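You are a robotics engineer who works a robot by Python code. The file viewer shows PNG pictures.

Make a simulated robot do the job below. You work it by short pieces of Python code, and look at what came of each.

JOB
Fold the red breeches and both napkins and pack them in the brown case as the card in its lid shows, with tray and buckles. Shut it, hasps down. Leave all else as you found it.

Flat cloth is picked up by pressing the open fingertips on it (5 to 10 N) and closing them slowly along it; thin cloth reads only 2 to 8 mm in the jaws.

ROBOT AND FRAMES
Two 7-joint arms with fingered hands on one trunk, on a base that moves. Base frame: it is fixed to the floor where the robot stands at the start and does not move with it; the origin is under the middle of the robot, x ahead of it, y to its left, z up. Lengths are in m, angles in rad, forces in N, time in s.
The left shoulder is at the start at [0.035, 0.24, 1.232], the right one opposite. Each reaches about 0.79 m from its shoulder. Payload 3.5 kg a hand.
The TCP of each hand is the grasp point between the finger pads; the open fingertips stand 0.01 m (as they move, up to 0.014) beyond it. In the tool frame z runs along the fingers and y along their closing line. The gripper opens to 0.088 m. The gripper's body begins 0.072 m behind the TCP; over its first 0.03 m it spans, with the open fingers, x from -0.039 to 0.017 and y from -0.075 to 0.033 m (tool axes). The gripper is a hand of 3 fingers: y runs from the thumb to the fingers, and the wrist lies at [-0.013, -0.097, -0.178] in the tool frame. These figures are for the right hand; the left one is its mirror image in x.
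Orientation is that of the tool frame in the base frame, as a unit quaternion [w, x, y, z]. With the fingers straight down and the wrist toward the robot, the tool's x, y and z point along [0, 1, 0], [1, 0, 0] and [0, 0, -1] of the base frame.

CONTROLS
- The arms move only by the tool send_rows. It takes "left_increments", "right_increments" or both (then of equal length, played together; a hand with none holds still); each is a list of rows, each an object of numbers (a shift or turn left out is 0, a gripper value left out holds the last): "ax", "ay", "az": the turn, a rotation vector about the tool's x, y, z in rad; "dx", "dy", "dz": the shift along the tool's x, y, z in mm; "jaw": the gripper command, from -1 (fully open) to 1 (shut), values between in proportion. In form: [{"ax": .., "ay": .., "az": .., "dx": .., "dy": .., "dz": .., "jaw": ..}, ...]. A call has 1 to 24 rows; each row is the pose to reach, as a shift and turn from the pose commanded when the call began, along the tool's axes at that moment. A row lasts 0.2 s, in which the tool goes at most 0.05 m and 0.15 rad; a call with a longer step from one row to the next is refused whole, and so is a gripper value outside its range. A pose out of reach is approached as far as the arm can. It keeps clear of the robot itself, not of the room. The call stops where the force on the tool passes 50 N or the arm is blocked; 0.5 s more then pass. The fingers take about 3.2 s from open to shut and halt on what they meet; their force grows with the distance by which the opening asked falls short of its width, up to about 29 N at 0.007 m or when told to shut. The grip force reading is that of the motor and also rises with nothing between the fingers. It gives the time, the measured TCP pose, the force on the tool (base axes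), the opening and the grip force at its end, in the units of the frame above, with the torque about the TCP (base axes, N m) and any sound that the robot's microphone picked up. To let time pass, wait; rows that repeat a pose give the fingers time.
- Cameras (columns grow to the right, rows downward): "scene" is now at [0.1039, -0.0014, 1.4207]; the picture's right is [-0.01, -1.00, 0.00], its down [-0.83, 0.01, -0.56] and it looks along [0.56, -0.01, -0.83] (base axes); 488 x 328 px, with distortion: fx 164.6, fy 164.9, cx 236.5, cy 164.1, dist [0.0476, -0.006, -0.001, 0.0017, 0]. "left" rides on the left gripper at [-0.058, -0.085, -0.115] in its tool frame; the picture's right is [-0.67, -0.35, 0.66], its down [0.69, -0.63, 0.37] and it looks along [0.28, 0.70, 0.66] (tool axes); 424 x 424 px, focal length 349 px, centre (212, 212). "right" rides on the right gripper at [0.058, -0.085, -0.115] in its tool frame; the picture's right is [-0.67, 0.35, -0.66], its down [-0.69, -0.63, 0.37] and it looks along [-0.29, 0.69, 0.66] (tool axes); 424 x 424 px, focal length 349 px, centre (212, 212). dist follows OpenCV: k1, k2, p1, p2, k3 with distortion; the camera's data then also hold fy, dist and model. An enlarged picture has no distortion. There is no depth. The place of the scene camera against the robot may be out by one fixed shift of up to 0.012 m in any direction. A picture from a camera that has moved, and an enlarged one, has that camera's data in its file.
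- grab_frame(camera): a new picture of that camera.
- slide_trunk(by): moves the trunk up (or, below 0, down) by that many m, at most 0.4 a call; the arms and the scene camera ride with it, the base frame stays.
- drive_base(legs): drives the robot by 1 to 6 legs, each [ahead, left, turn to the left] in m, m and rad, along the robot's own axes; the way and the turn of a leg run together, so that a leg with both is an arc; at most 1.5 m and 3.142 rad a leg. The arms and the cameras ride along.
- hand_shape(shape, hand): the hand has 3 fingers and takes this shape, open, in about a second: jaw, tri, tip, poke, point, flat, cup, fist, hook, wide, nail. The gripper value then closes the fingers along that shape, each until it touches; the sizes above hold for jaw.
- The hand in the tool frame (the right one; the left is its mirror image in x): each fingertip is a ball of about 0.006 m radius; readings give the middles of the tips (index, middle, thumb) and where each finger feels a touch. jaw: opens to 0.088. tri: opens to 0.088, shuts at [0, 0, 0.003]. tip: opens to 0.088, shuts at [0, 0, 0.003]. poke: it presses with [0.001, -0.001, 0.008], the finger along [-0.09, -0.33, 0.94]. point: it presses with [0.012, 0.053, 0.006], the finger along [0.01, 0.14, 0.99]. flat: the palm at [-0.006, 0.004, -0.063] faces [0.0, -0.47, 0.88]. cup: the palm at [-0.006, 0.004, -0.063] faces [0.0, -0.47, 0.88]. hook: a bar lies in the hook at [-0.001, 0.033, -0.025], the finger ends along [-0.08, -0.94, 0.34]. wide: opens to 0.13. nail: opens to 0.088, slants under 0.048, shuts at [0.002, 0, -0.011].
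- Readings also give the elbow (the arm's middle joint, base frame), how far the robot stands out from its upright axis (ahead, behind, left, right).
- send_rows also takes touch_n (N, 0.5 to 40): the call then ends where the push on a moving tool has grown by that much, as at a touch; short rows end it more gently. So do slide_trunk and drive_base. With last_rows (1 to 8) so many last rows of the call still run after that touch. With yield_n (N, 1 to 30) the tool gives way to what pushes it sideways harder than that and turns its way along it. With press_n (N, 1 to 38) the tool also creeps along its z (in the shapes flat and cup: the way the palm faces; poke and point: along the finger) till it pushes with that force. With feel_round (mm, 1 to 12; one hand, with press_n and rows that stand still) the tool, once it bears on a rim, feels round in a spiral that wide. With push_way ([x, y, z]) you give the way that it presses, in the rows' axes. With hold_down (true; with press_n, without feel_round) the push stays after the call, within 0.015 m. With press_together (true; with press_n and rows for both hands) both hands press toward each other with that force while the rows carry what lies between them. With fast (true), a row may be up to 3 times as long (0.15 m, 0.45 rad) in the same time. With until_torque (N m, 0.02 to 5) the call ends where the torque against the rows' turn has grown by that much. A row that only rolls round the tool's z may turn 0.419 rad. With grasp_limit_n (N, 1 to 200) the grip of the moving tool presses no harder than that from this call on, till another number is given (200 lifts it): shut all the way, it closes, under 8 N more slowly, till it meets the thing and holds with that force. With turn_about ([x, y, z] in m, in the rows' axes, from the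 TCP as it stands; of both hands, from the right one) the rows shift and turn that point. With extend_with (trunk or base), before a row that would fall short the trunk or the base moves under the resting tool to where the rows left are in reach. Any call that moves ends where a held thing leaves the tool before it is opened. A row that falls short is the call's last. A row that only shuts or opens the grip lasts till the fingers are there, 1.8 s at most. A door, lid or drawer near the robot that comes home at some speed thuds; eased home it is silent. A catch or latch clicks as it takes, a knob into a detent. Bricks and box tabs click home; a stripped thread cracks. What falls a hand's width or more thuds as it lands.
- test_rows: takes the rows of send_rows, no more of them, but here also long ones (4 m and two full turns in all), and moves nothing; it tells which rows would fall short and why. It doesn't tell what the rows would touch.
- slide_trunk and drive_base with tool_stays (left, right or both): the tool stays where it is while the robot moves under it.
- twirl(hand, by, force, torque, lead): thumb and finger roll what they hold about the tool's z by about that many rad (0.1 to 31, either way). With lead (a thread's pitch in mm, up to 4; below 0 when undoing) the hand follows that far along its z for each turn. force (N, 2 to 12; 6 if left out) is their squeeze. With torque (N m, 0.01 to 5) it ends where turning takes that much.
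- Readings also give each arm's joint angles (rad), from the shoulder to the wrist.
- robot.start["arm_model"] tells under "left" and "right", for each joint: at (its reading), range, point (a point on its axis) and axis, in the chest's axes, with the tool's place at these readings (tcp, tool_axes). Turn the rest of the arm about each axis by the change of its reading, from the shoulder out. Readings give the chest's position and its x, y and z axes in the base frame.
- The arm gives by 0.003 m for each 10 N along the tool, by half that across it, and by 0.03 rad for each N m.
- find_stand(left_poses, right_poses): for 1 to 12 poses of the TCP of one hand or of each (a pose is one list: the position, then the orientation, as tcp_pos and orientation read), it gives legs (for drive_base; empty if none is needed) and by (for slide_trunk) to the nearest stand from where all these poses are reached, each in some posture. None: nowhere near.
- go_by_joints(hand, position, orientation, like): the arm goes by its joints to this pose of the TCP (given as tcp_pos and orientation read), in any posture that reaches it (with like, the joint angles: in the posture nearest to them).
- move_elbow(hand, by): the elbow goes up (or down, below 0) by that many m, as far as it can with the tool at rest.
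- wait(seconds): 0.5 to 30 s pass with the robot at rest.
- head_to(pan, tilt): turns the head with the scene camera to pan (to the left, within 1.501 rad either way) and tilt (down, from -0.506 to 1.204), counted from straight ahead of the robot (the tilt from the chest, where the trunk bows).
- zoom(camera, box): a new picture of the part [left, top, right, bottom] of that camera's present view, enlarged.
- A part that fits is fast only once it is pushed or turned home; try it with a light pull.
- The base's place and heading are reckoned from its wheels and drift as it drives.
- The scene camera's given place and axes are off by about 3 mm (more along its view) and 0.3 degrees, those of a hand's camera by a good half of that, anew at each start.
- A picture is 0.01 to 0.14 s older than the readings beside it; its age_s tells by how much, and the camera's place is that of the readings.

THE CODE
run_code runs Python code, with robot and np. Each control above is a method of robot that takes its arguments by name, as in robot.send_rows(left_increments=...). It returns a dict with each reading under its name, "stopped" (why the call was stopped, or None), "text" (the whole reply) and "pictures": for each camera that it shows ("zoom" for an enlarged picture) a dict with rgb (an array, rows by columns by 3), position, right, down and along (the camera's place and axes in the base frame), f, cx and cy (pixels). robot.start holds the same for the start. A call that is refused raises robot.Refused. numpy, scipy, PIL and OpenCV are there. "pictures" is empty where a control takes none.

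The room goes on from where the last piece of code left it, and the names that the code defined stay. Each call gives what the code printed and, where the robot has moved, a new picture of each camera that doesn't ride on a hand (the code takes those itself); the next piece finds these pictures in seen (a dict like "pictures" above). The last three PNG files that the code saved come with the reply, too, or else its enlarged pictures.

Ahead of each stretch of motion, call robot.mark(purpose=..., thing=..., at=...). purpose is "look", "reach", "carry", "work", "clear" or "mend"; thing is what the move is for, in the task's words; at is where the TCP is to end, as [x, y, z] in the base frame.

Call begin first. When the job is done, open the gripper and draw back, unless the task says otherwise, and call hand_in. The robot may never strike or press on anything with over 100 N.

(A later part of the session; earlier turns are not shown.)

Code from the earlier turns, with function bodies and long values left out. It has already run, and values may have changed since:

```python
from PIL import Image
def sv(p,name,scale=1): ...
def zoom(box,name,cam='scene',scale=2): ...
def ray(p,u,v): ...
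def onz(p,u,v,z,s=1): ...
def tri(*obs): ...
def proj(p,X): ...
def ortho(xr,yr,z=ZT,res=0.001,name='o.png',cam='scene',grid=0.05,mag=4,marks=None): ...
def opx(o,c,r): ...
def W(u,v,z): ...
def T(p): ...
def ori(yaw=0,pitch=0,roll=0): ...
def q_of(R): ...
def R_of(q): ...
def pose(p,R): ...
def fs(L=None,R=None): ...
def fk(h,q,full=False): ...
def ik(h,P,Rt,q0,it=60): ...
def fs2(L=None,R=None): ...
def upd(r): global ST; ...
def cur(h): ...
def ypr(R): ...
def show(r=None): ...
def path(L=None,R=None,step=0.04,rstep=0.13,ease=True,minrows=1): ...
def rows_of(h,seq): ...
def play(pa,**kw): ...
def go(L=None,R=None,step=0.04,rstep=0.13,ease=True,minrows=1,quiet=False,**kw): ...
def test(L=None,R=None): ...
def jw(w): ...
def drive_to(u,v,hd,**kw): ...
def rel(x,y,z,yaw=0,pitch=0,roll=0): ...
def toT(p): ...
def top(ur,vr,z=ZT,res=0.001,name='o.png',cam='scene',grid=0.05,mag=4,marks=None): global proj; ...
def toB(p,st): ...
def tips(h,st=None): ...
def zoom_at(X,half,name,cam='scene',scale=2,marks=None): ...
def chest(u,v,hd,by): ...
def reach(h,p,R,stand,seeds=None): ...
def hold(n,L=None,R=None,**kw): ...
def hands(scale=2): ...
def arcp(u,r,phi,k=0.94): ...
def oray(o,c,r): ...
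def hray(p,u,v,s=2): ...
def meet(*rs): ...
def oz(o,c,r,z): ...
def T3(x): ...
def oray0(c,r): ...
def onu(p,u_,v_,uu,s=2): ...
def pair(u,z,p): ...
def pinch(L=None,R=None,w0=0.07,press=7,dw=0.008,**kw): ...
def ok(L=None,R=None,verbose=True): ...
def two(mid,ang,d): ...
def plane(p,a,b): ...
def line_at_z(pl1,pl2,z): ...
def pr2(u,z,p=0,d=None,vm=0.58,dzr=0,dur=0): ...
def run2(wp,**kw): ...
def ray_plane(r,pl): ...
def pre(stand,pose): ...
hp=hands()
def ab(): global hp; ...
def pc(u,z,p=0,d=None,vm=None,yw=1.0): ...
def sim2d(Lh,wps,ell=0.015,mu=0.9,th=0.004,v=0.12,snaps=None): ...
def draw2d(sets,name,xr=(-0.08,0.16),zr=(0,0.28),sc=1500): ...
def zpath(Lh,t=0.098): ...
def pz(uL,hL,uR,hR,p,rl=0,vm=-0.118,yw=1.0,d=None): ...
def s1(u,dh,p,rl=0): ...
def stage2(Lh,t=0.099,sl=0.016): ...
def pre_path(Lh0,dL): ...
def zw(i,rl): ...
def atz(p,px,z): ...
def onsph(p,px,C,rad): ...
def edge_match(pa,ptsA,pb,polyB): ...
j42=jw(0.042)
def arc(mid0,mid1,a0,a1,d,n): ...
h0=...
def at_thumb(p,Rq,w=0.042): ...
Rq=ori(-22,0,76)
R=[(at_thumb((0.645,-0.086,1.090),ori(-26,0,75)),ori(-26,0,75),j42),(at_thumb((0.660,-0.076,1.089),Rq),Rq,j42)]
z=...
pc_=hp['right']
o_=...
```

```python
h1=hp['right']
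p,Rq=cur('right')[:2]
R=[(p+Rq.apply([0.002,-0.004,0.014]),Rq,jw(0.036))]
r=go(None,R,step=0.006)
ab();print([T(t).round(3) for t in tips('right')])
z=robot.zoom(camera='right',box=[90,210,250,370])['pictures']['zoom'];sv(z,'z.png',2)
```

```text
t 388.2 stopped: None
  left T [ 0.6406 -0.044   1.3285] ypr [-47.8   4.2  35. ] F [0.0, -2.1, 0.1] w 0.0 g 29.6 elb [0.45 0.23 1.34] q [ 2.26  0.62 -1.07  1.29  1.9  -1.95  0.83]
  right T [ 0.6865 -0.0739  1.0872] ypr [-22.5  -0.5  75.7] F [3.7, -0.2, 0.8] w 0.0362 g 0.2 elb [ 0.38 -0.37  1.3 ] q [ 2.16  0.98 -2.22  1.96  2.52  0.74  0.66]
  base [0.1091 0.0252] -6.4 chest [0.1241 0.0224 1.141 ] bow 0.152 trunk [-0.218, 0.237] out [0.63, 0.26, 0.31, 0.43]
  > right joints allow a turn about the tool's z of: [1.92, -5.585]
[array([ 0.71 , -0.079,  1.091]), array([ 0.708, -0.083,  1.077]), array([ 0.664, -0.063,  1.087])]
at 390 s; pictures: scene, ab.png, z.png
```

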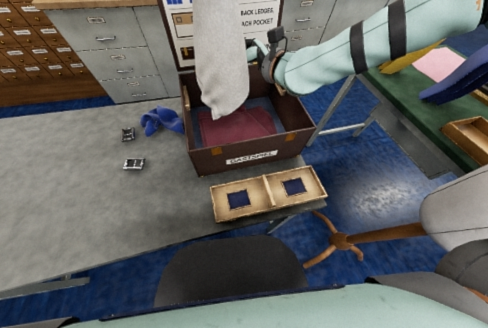

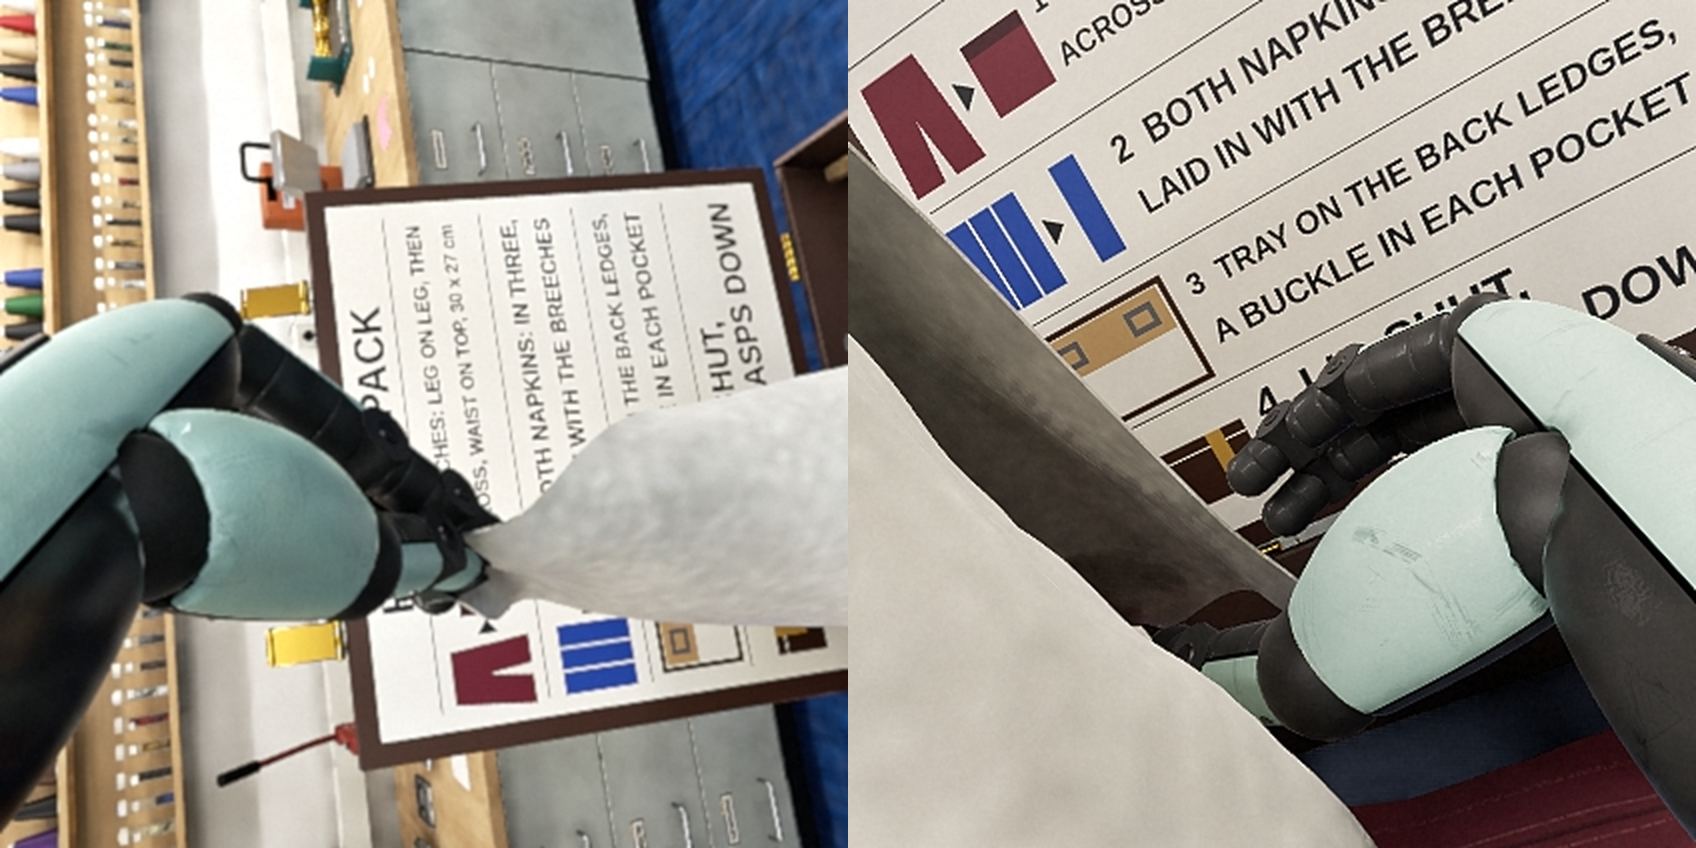

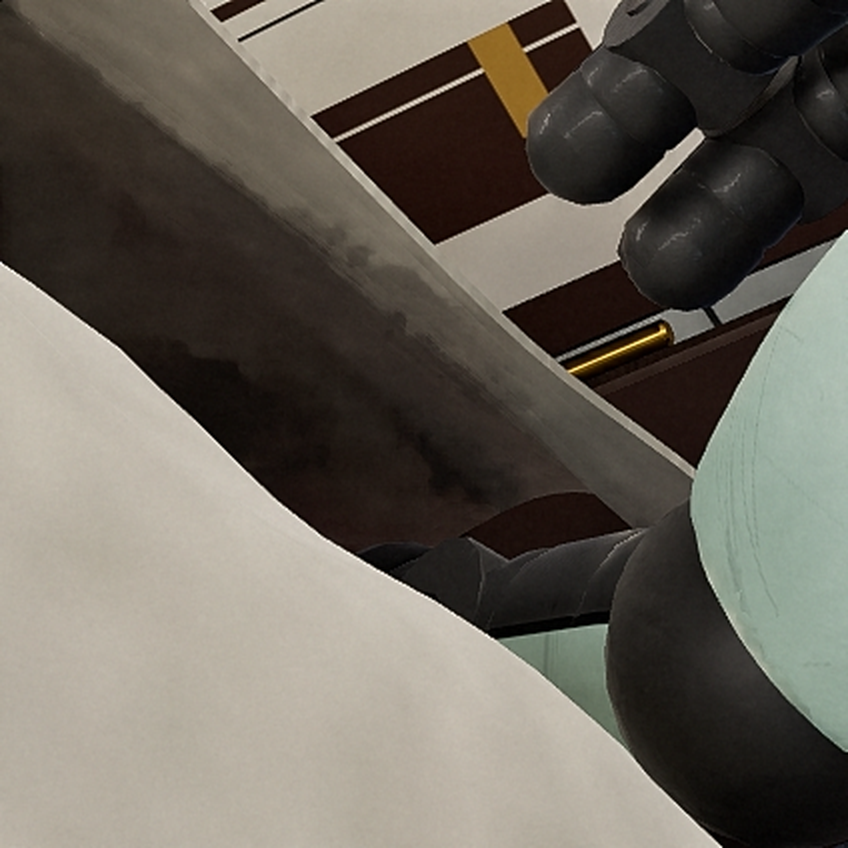

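```python
res_=edge_match(hp['right'],[(1280-848,566),(1215-848,513),(1130-848,428),(1030-848,322)],h1,[(0,262),(52,305),(202,470),(327,583),(380,632),(440,690)])
p,Rq=cur('right')[:2]
for m,_ in res_: print(Rq.inv().apply(W(*m)-p).round(3))
for px in ((1250-848,592),(1200-848,608),(1278-848,608)):
    o_,d_=hray(hp['right'],*px)
    for t in (0.12,0.135,0.15,0.165): print(px,t,Rq.inv().apply(W(*(o_+d_*t))-p).round(3),end=' | ')
    print()
```

```text
(432, 566) (array([ 0.6413, -0.1002,  1.1174]), [0.0, 0.0])
(367, 513) (array([ 0.6473, -0.0944,  1.1255]), [0.0002, 0.0002])
(282, 428) (array([ 0.649 , -0.091 ,  1.1411]), [0.0001, 0.0001])
(182, 322) (array([ 0.658 , -0.0841,  1.1576]), [0.0, 0.0])
[ 0.019 -0.032 -0.047]
[ 0.029 -0.029 -0.042]
[ 0.045 -0.029 -0.042]
[ 0.063 -0.023 -0.037]
(402, 592) 0.12 [ 0.009 -0.022 -0.025] | (402, 592) 0.135 [ 0.003 -0.015 -0.013] | (402, 592) 0.15 [-0.004 -0.007 -0.002] | (402, 592) 0.165 [-0.01   0.001  0.009] | 
(352, 608) 0.12 [ 0.013 -0.028 -0.019] | (352, 608) 0.135 [ 0.007 -0.02  -0.007] | (352, 608) 0.15 [ 0.002 -0.013  0.005] | (352, 608) 0.165 [-0.004 -0.006  0.017] | 
(430, 608) 0.12 [ 0.004 -0.023 -0.027] | (430, 608) 0.135 [-0.003 -0.015 -0.016] | (430, 608) 0.15 [-0.01  -0.007 -0.005] | (430, 608) 0.165 [-0.016  0.     0.006] |
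at 390 s; pictures: none, as the robot has not moved
```

```python
h2=hp['right']
p,Rq=cur('right')[:2]
R=[(p+Rq.apply([0.003,-0.008,-0.021]),Rq,jw(0.020))]
r=go(None,R,step=0.007)
ab();print([T(t).round(3) for t in tips('right')])
z=robot.zoom(camera='right',box=[110,210,250,350])['pictures']['zoom'];sv(z,'z.png',2)
```

```text
t 392.0 stopped: None
  left T [ 0.6407 -0.0442  1.3285] ypr [-47.8   4.2  35. ] F [0.0, -2.1, 0.0] w 0.0 g 29.2 elb [0.45 0.23 1.34] q [ 2.26  0.62 -1.07  1.29  1.9  -1.95  0.83]
  right T [ 0.6721 -0.0891  1.0953] ypr [-22.5  -0.5  75.7] F [6.0, 0.4, 0.4] w 0.0211 g 0.1 elb [ 0.36 -0.38  1.3 ] q [ 2.19  1.06 -2.23  2.02  2.5   0.72  0.65]
  base [0.1091 0.0252] -6.4 chest [0.124  0.0223 1.141 ] bow 0.152 trunk [-0.218, 0.237] out [0.62, 0.26, 0.31, 0.45]
  > right joints allow a turn about the tool's z of: [1.92, -5.585]
[array([ 0.688, -0.091,  1.099]), array([ 0.686, -0.093,  1.085]), array([ 0.662, -0.083,  1.095])]
at 393 s; pictures: scene, ab.png, z.png
```

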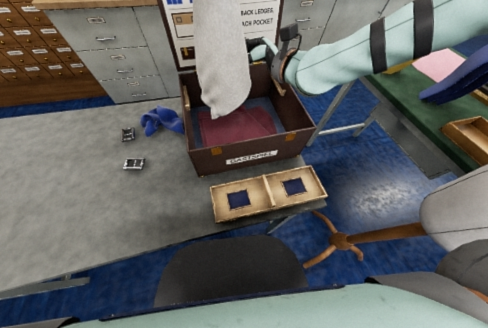

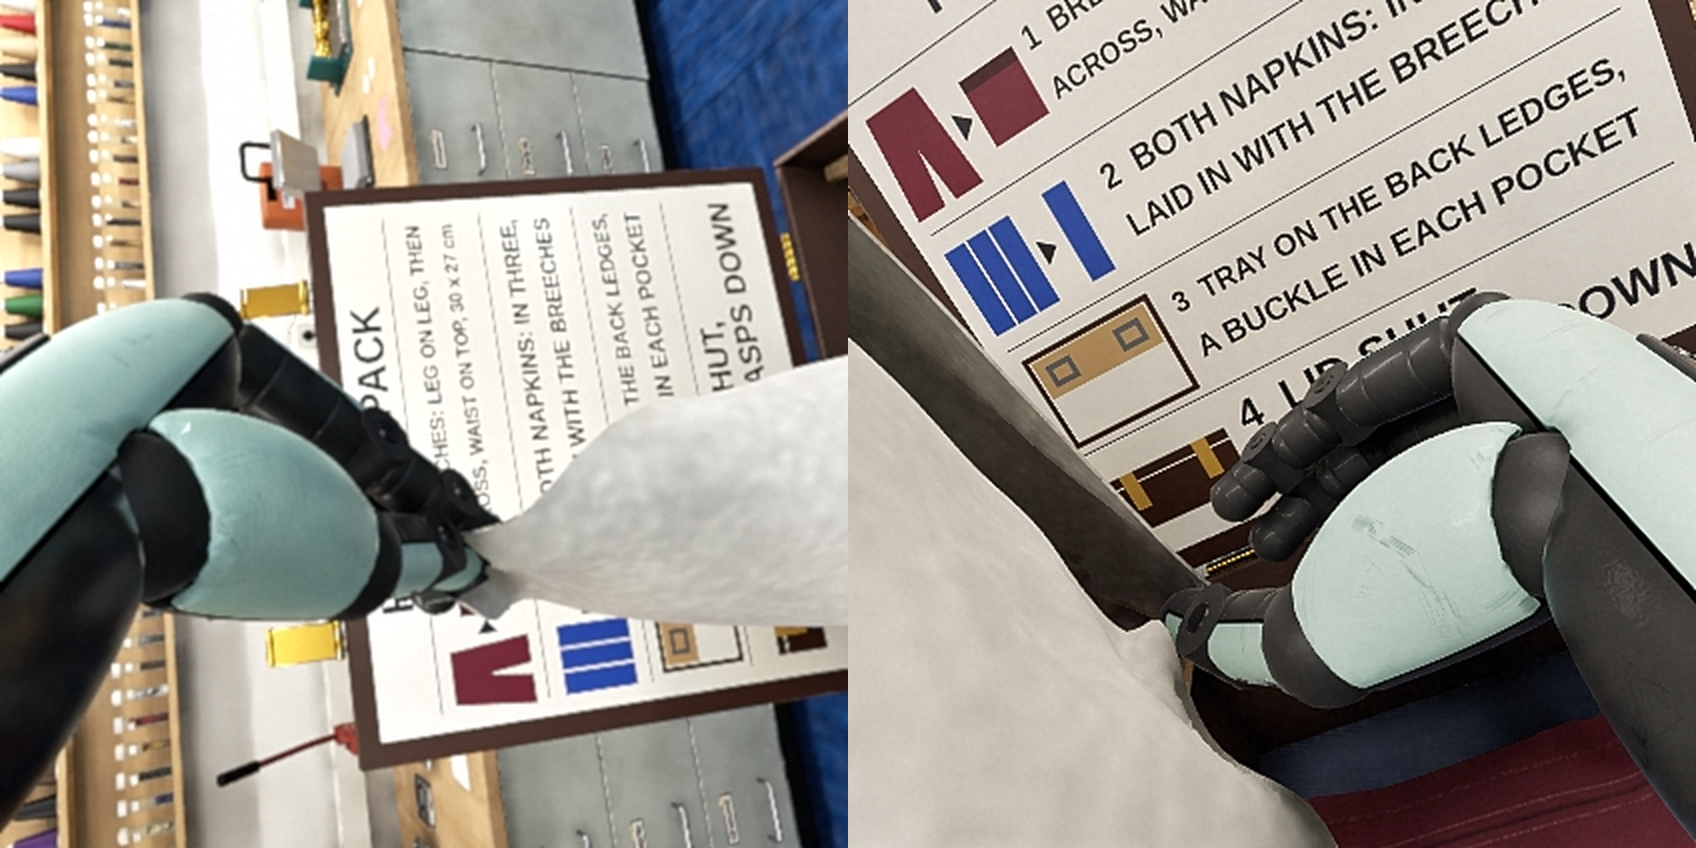

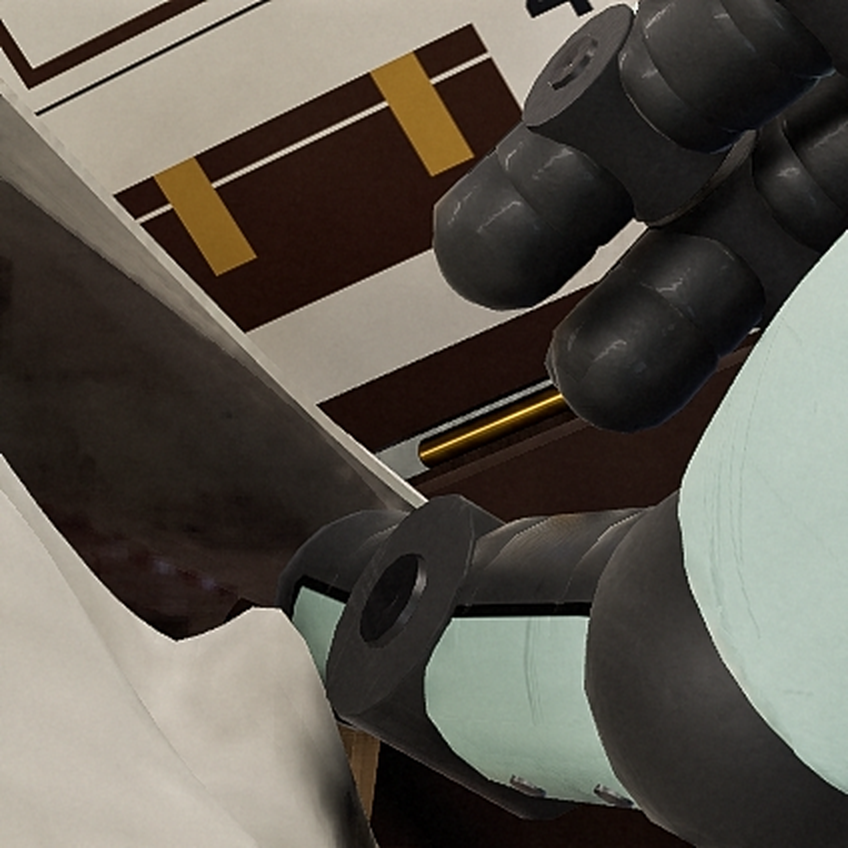

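```python
p,Rq=cur('right')[:2]
o_,d_=hray(hp['right'],1203-848,580)
for t in (0.12,0.13,0.14,0.15,0.16): print(t,Rq.inv().apply(W(*(o_+d_*t))-p).round(3),(o_+d_*t).round(3))
res_=edge_match(hp['right'],[(1200-848,576),(1110-848,492),(1010-848,385)],h2,[(0,145),(182,322),(282,428),(367,513),(432,566),(450,583)])
for m,_ in res_: print(Rq.inv().apply(W(*m)-p).round(3))
r=hold(1,R=1);print(r['right_fingertips'])
ab();z=robot.zoom(camera='right',box=[110,210,250,350])['pictures']['zoom'];sv(z,'z.png',2)
```

```text
0.12 [ 0.015 -0.024 -0.021] [ 0.644 -0.095  1.115]
0.13 [ 0.011 -0.019 -0.013] [ 0.651 -0.091  1.11 ]
0.14 [ 0.008 -0.014 -0.005] [ 0.658 -0.087  1.104]
0.15 [ 0.004 -0.009  0.003] [ 0.665 -0.082  1.099]
0.16 [ 0.001 -0.004  0.011] [ 0.672 -0.078  1.093]
(352, 576) (array([ 0.6169, -0.1114,  1.136 ]), [0.0, 0.0])
(262, 492) (array([ 0.6239, -0.1049,  1.1472]), [0.0001, 0.0001])
(162, 385) (array([ 0.6322, -0.0983,  1.162 ]), [0.0, 0.0])
[ 0.029 -0.043 -0.05 ]
[ 0.042 -0.039 -0.044]
[ 0.059 -0.034 -0.039]
t 393.7 stopped: None
  left T [ 0.6406 -0.0442  1.3285] ypr [-47.8   4.2  35. ] F [0.1, -2.0, -0.1] w 0.0 g 29.1 elb [0.45 0.23 1.34] q [ 2.26  0.62 -1.07  1.29  1.9  -1.95  0.83]
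  right T [ 0.6721 -0.0891  1.0953] ypr [-22.5  -0.5  75.7] F [6.0, 0.5, 0.5] w 0.0 g 15.5 elb [ 0.36 -0.38  1.3 ] q [ 2.19  1.06 -2.23  2.02  2.5   0.72  0.65]
  base [0.1091 0.0252] -6.4 chest [0.124  0.0222 1.141 ] bow 0.152 trunk [-0.218, 0.237] out [0.6, 0.26, 0.31, 0.45]
  > left_mean force: [0.03, -2.09, 0.02]
  > right_mean force: [5.99, 0.46, 0.48]
  > right joints allow a turn about the tool's z of: [1.92, -5.585]
[[0.0054, 0.0028, 0.004], [-0.0091, 0.0021, 0.0038], [0.0002, -0.0053, 0.005]]
at 396 s; pictures: scene, ab.png, z.png
```

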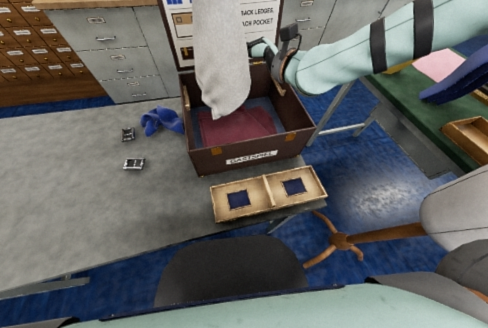

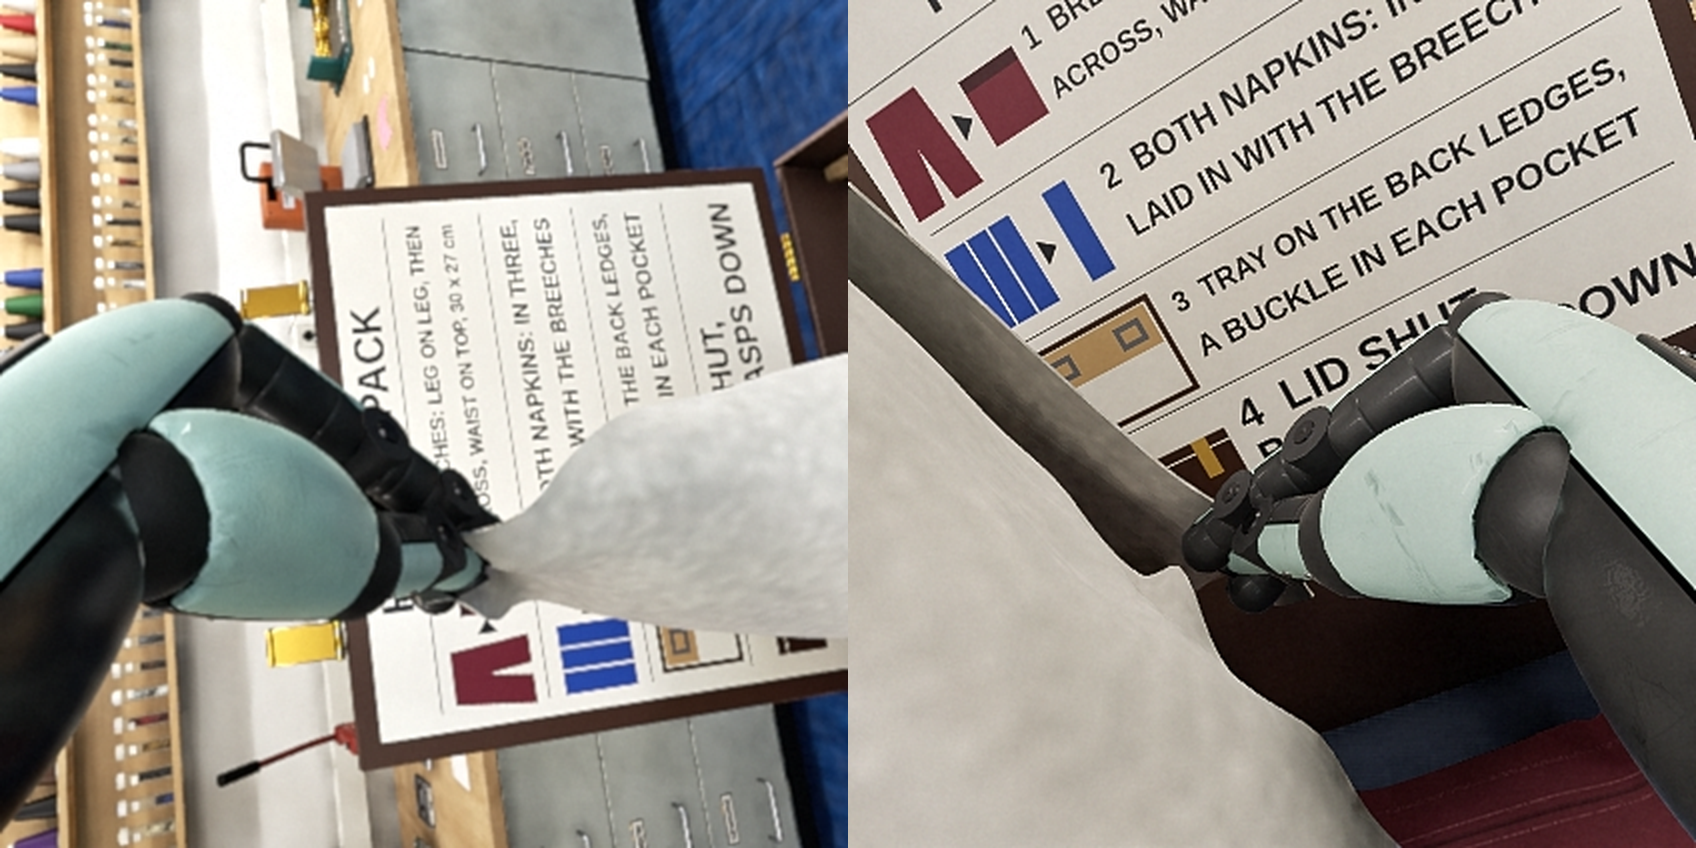

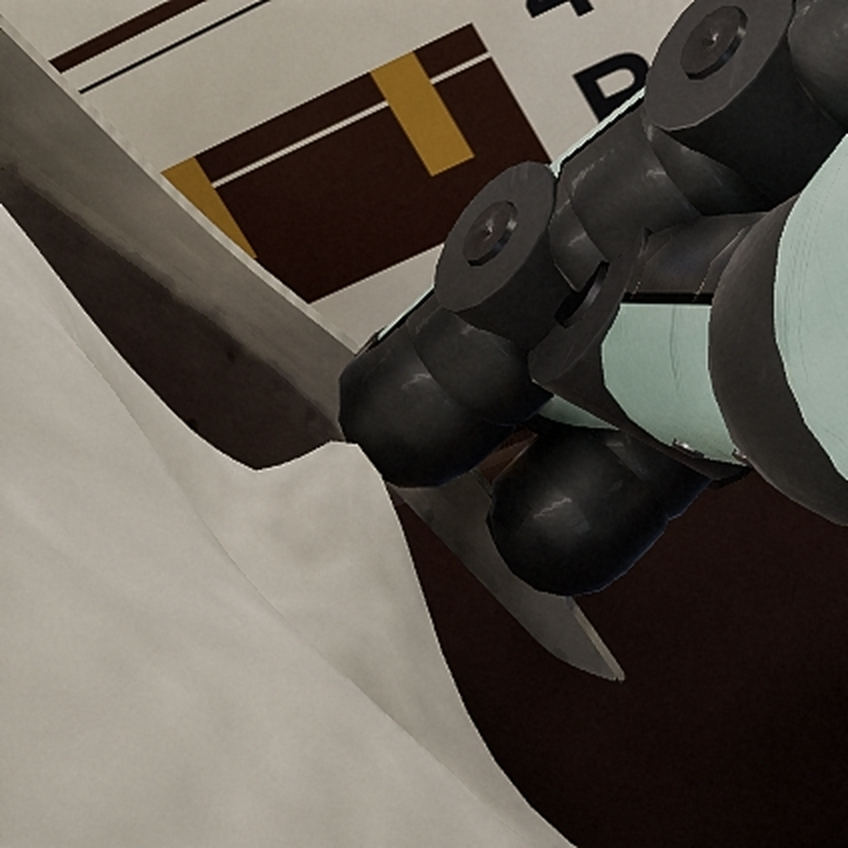

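```python
Rq=ori(-24,0,76)
R=[(at_thumb((0.654,-0.092,1.094),Rq,0.008),Rq,jw(0.012)),(at_thumb((0.642,-0.092,1.094),Rq,0.042),Rq,j42)]
robot.mark(purpose='mend',thing='white napkin',at=[float(x) for x in W(0.685,-0.075,1.092)])
r=go(None,R,step=0.004,ease=False)
ab();print([T(t).round(3) for t in tips('right')])
z=robot.zoom(camera='right',box=[90,210,250,370])['pictures']['zoom'];sv(z,'z.png',2)
```

```text
t 397.5 stopped: None
  left T [ 0.6406 -0.0444  1.3285] ypr [-47.8   4.2  35. ] F [-0.1, -2.2, 0.0] w 0.0 g 29.0 elb [0.45 0.23 1.34] q [ 2.26  0.62 -1.07  1.29  1.9  -1.95  0.83]
  right T [ 0.6659 -0.105   1.0945] ypr [-23.7   0.2  75.9] F [5.1, 1.8, 0.5] w 0.04 g 0.1 elb [ 0.35 -0.39  1.3 ] q [ 2.2   1.1  -2.26  2.06  2.5   0.76  0.61]
  base [0.1091 0.0252] -6.4 chest [0.124  0.0221 1.141 ] bow 0.152 trunk [-0.218, 0.237] out [0.62, 0.26, 0.31, 0.46]
  > right joints allow a turn about the tool's z of: [1.92, -5.411]
[array([ 0.692, -0.112,  1.099]), array([ 0.691, -0.115,  1.084]), array([ 0.641, -0.091,  1.094])]
at 398 s; pictures: scene, ab.png, z.png
```

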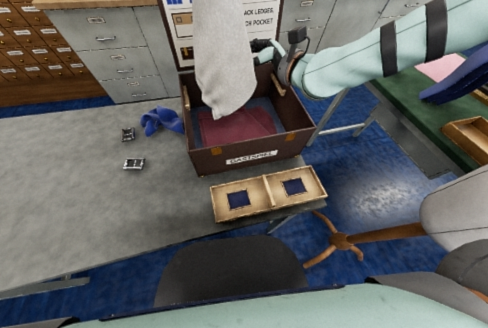

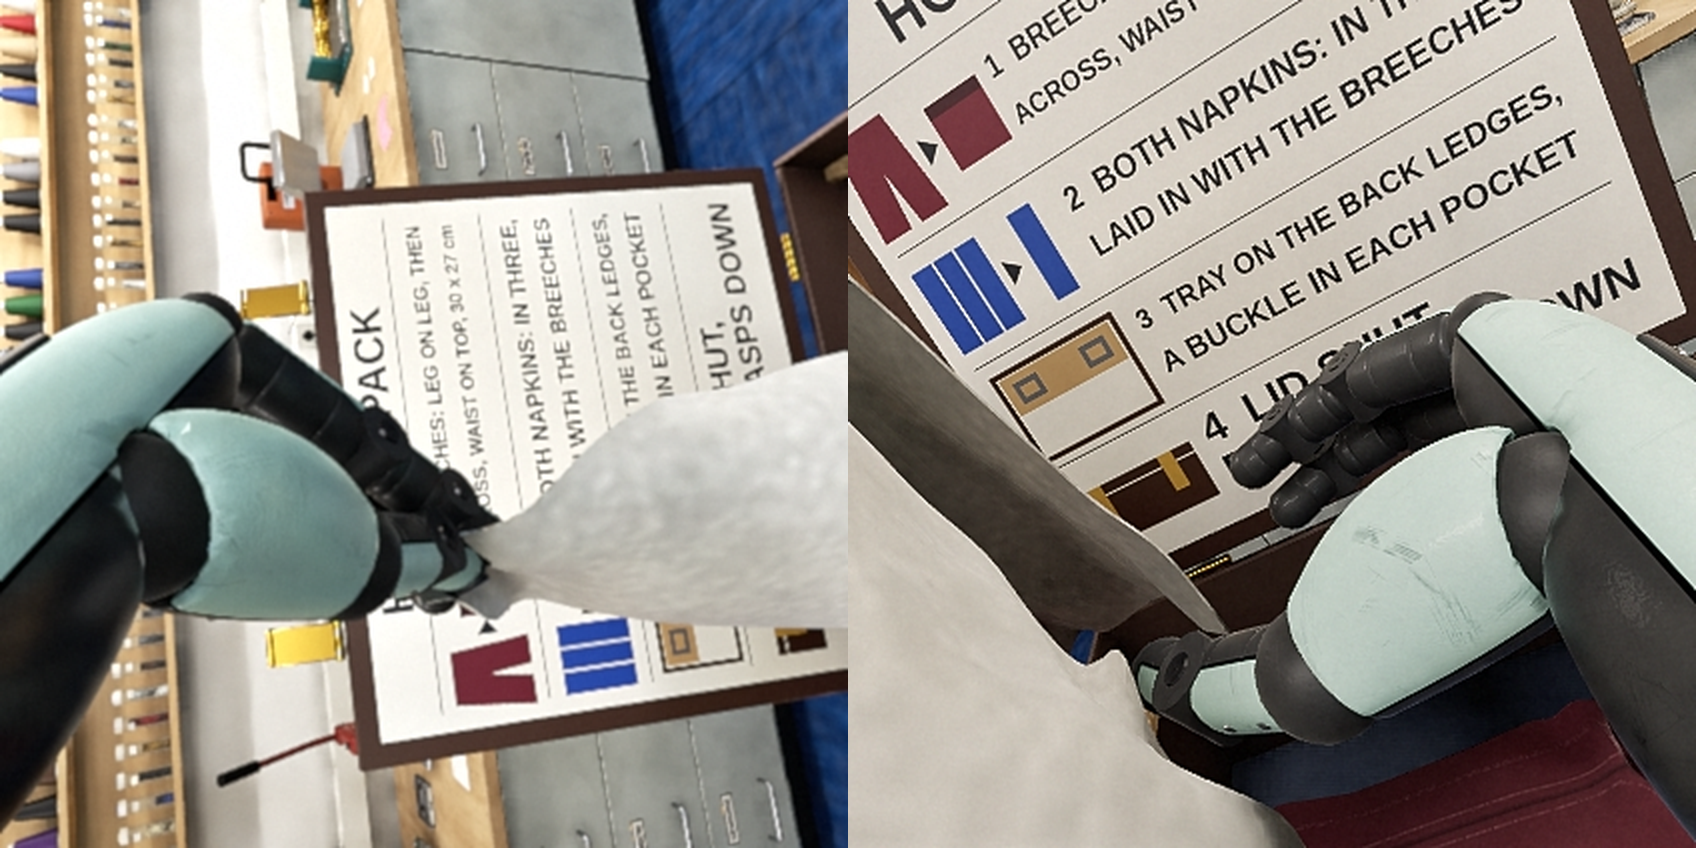

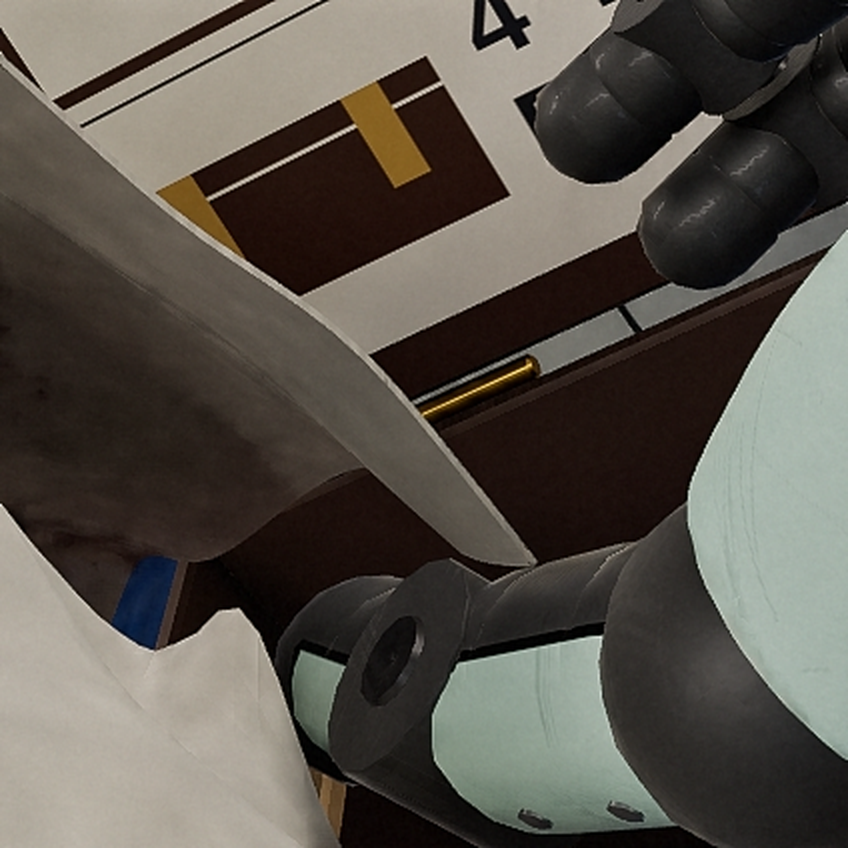

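```python
p,Rq=cur('right')[:2];Dp=T(cur('left')[0])
o_,d_=hray(hp['right'],1228-848,634)
for zz in (1.09,1.08,1.07,1.06):
    P=o_+d_*(zz-o_[2])/d_[2];print(P.round(3),Rq.inv().apply(W(*P)-p).round(3),np.linalg.norm(P-Dp).round(3))
o_,d_=hray(hp['right'],1163-848,597)
for zz in (1.07,1.06,1.05):
    P=o_+d_*(zz-o_[2])/d_[2];print('  b',P.round(3),Rq.inv().apply(W(*P)-p).round(3),np.linalg.norm(P-Dp).round(3))
```

```text
[ 0.65  -0.099  1.09 ] [-0.005 -0.017 -0.   ] 0.245
[ 0.662 -0.093  1.08 ] [-0.012 -0.009  0.013] 0.254
[ 0.673 -0.086  1.07 ] [-0.019 -0.001  0.026] 0.264
[ 0.684 -0.079  1.06 ] [-0.026  0.006  0.038] 0.274
  b [ 0.698 -0.063  1.07 ] [-0.011  0.012  0.056] 0.265
  b [ 0.711 -0.054  1.06 ] [-0.018  0.021  0.072] 0.278
  b [ 0.725 -0.045  1.05 ] [-0.024  0.03   0.087] 0.291
at 398 s; pictures: none, as the robot has not moved
```

```python
Rq=ori(-28,0,76)
R=[(W(0.680,-0.088,1.091),ori(-26,0,76),j42),(W(0.690,-0.073,1.089),Rq,jw(0.034))]
r=go(None,R,step=0.008)
ab();Image.open('ab.png').crop((848,0,1696,848)).save('z0.png')
r=hold(1,R=1);print(r['right_fingertips'])
ab();z=robot.zoom(camera='right',box=[110,210,250,350])['pictures']['zoom'];sv(z,'z.png',2)
```

```text
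t 399.8 stopped: None
  left T [ 0.6405 -0.044   1.3286] ypr [-47.8   4.2  35. ] F [0.1, -2.1, -0.4] w 0.0 g 29.3 elb [0.45 0.23 1.34] q [ 2.26  0.62 -1.07  1.29  1.9  -1.95  0.83]
  right T [ 0.6904 -0.0727  1.0895] ypr [-28.2  -0.1  76.2] F [4.9, 1.4, 0.6] w 0.0326 g 0.1 elb [ 0.38 -0.35  1.31] q [ 2.22  0.92 -2.26  1.99  2.64  0.89  0.58]
  base [0.1091 0.0252] -6.4 chest [0.124  0.0224 1.1412] bow 0.152 trunk [-0.218, 0.237] out [0.63, 0.26, 0.31, 0.41]
  > right joints allow a turn about the tool's z of: [0.175, -6.283]
t 404.1 stopped: None
  left T [ 0.6407 -0.044   1.3285] ypr [-47.8   4.2  35. ] F [0.2, -2.1, -0.5] w 0.0 g 29.2 elb [0.45 0.23 1.34] q [ 2.26  0.62 -1.07  1.29  1.9  -1.95  0.83]
  right T [ 0.6903 -0.0727  1.0894] ypr [-28.2  -0.1  76.2] F [5.0, 1.9, 0.0] w 0.0 g 29.0 elb [ 0.38 -0.35  1.31] q [ 2.22  0.92 -2.26  1.99  2.64  0.89  0.58]
  base [0.1091 0.0252] -6.4 chest [0.124  0.0224 1.1412] bow 0.152 trunk [-0.218, 0.237] out [0.62, 0.26, 0.31, 0.41]
  > left_mean force: [0.11, -2.16, -0.47]
  > right_mean force: [4.89, 1.46, 0.49]
  > right joints allow a turn about the tool's z of: [0.175, -6.283]
[[0.0049, -0.0002, 0.0036], [-0.0094, -0.0009, 0.0031], [-0.001, -0.006, 0.0034]]
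at 406 s; pictures: scene, z0.png, ab.png, z.png
```

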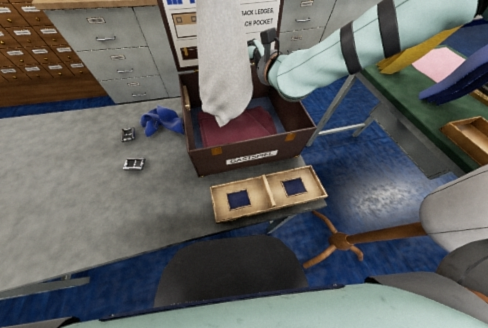

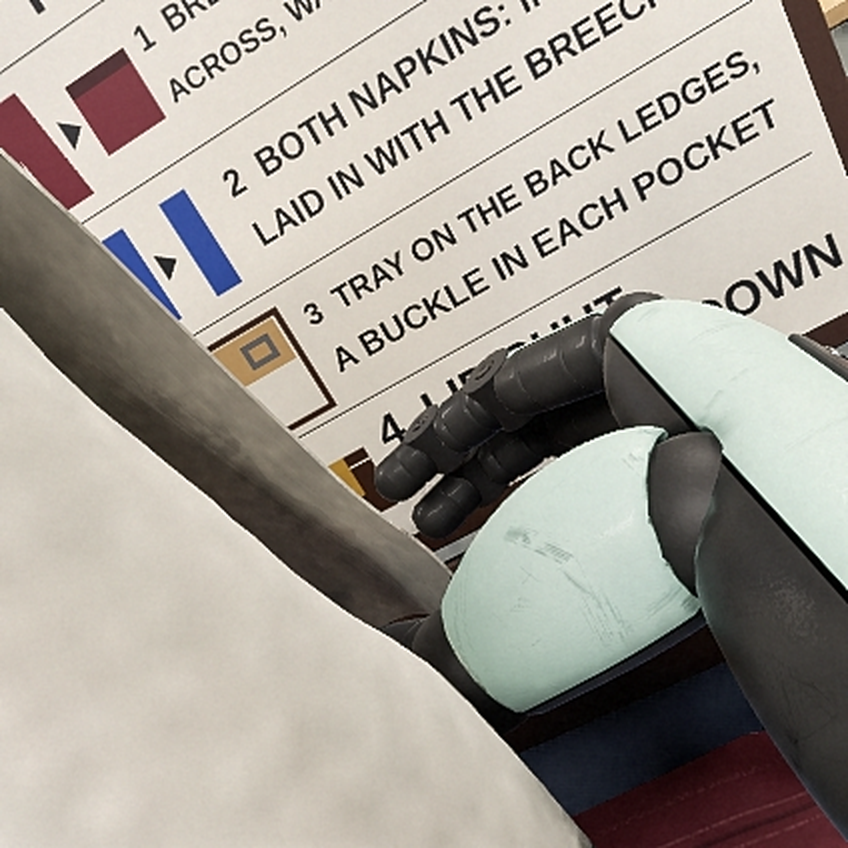

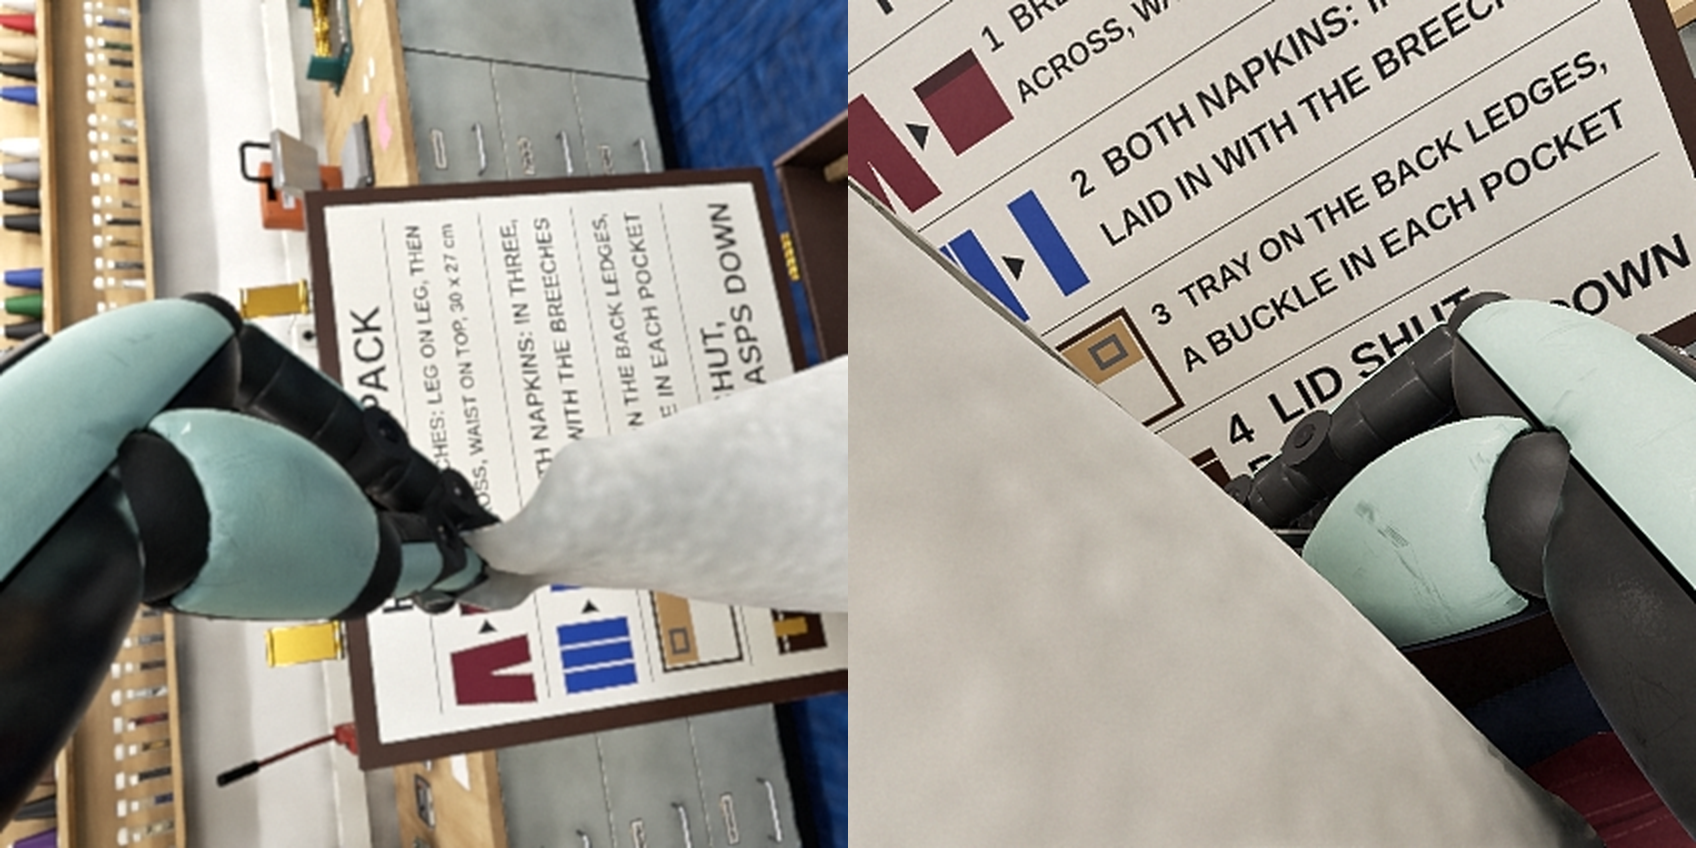

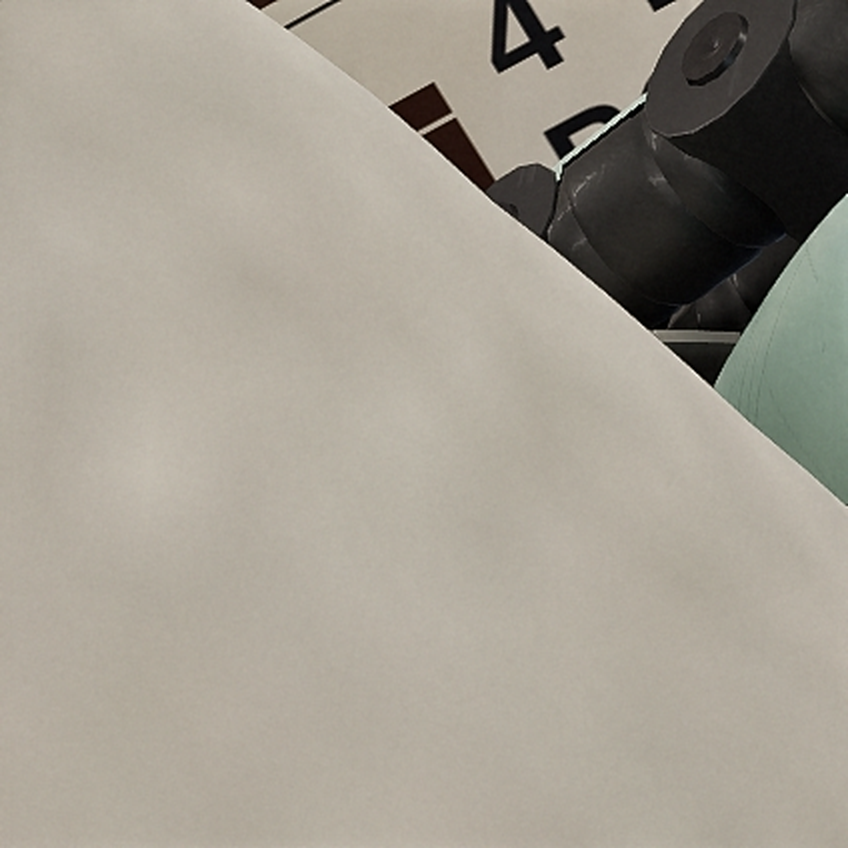

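```python
pl,pr_=T(cur('left')[0]),T(cur('right')[0]);m0=(pl+pr_)/2
L=[];R=[];n=6
for k in range(1,n+1):
    t=k/n;a=np.radians(83*(1-t));m=m0*(1-t)+np.array([0.645,-0.118,1.19])*t;du=(pl[0]-pr_[0])*(1-t)/2
    e=np.array([du,np.cos(a)*0.118,np.sin(a)*0.118])
    L.append((W(*(m+e)),ori(-48-54*t,4*(1-t),35-5*t)));R.append((W(*(m-e)),ori(-28*(1-t)**2,-3*t,76*(1-t)**1.2)))
robot.mark(purpose='carry',thing='white napkin',at=[float(x) for x in R[-1][0]])
if ok(L,R):
    r=go(L,R,step=0.028,rstep=0.12)
    z2=zoom_at(W(0.645,-0.118,1.06),105,'z0.png',scale=2);ab()
```

```text
t 410.2 stopped: None
  left T [ 6.4510e-01 -9.0000e-04  1.1898e+00] ypr [-101.6    0.3   29.8] F [-0.6, -1.8, -0.1] w 0.0 g 28.9 elb [0.5  0.33 1.19] q [ 1.63  0.8  -0.65  1.62  2.07 -1.64 -0.16]
  right T [ 0.6446 -0.2357  1.1905] ypr [-0.1 -3.1 -0.1] F [0.1, -1.0, -0.2] w 0.0 g 28.9 elb [ 0.3  -0.38  1.37] q [ 2.54  1.16 -2.1   1.58  2.29 -1.21  1.  ]
  base [0.1091 0.0252] -6.4 chest [0.1244 0.0226 1.1404] bow 0.153 trunk [-0.218, 0.237] out [0.61, 0.26, 0.42, 0.46]
  > left joints allow a turn about the tool's z of: [1.222, -2.269]
  > right joints allow a turn about the tool's z of: [1.396, -1.396]
at 411 s; pictures: scene, z0.png, ab.png
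```

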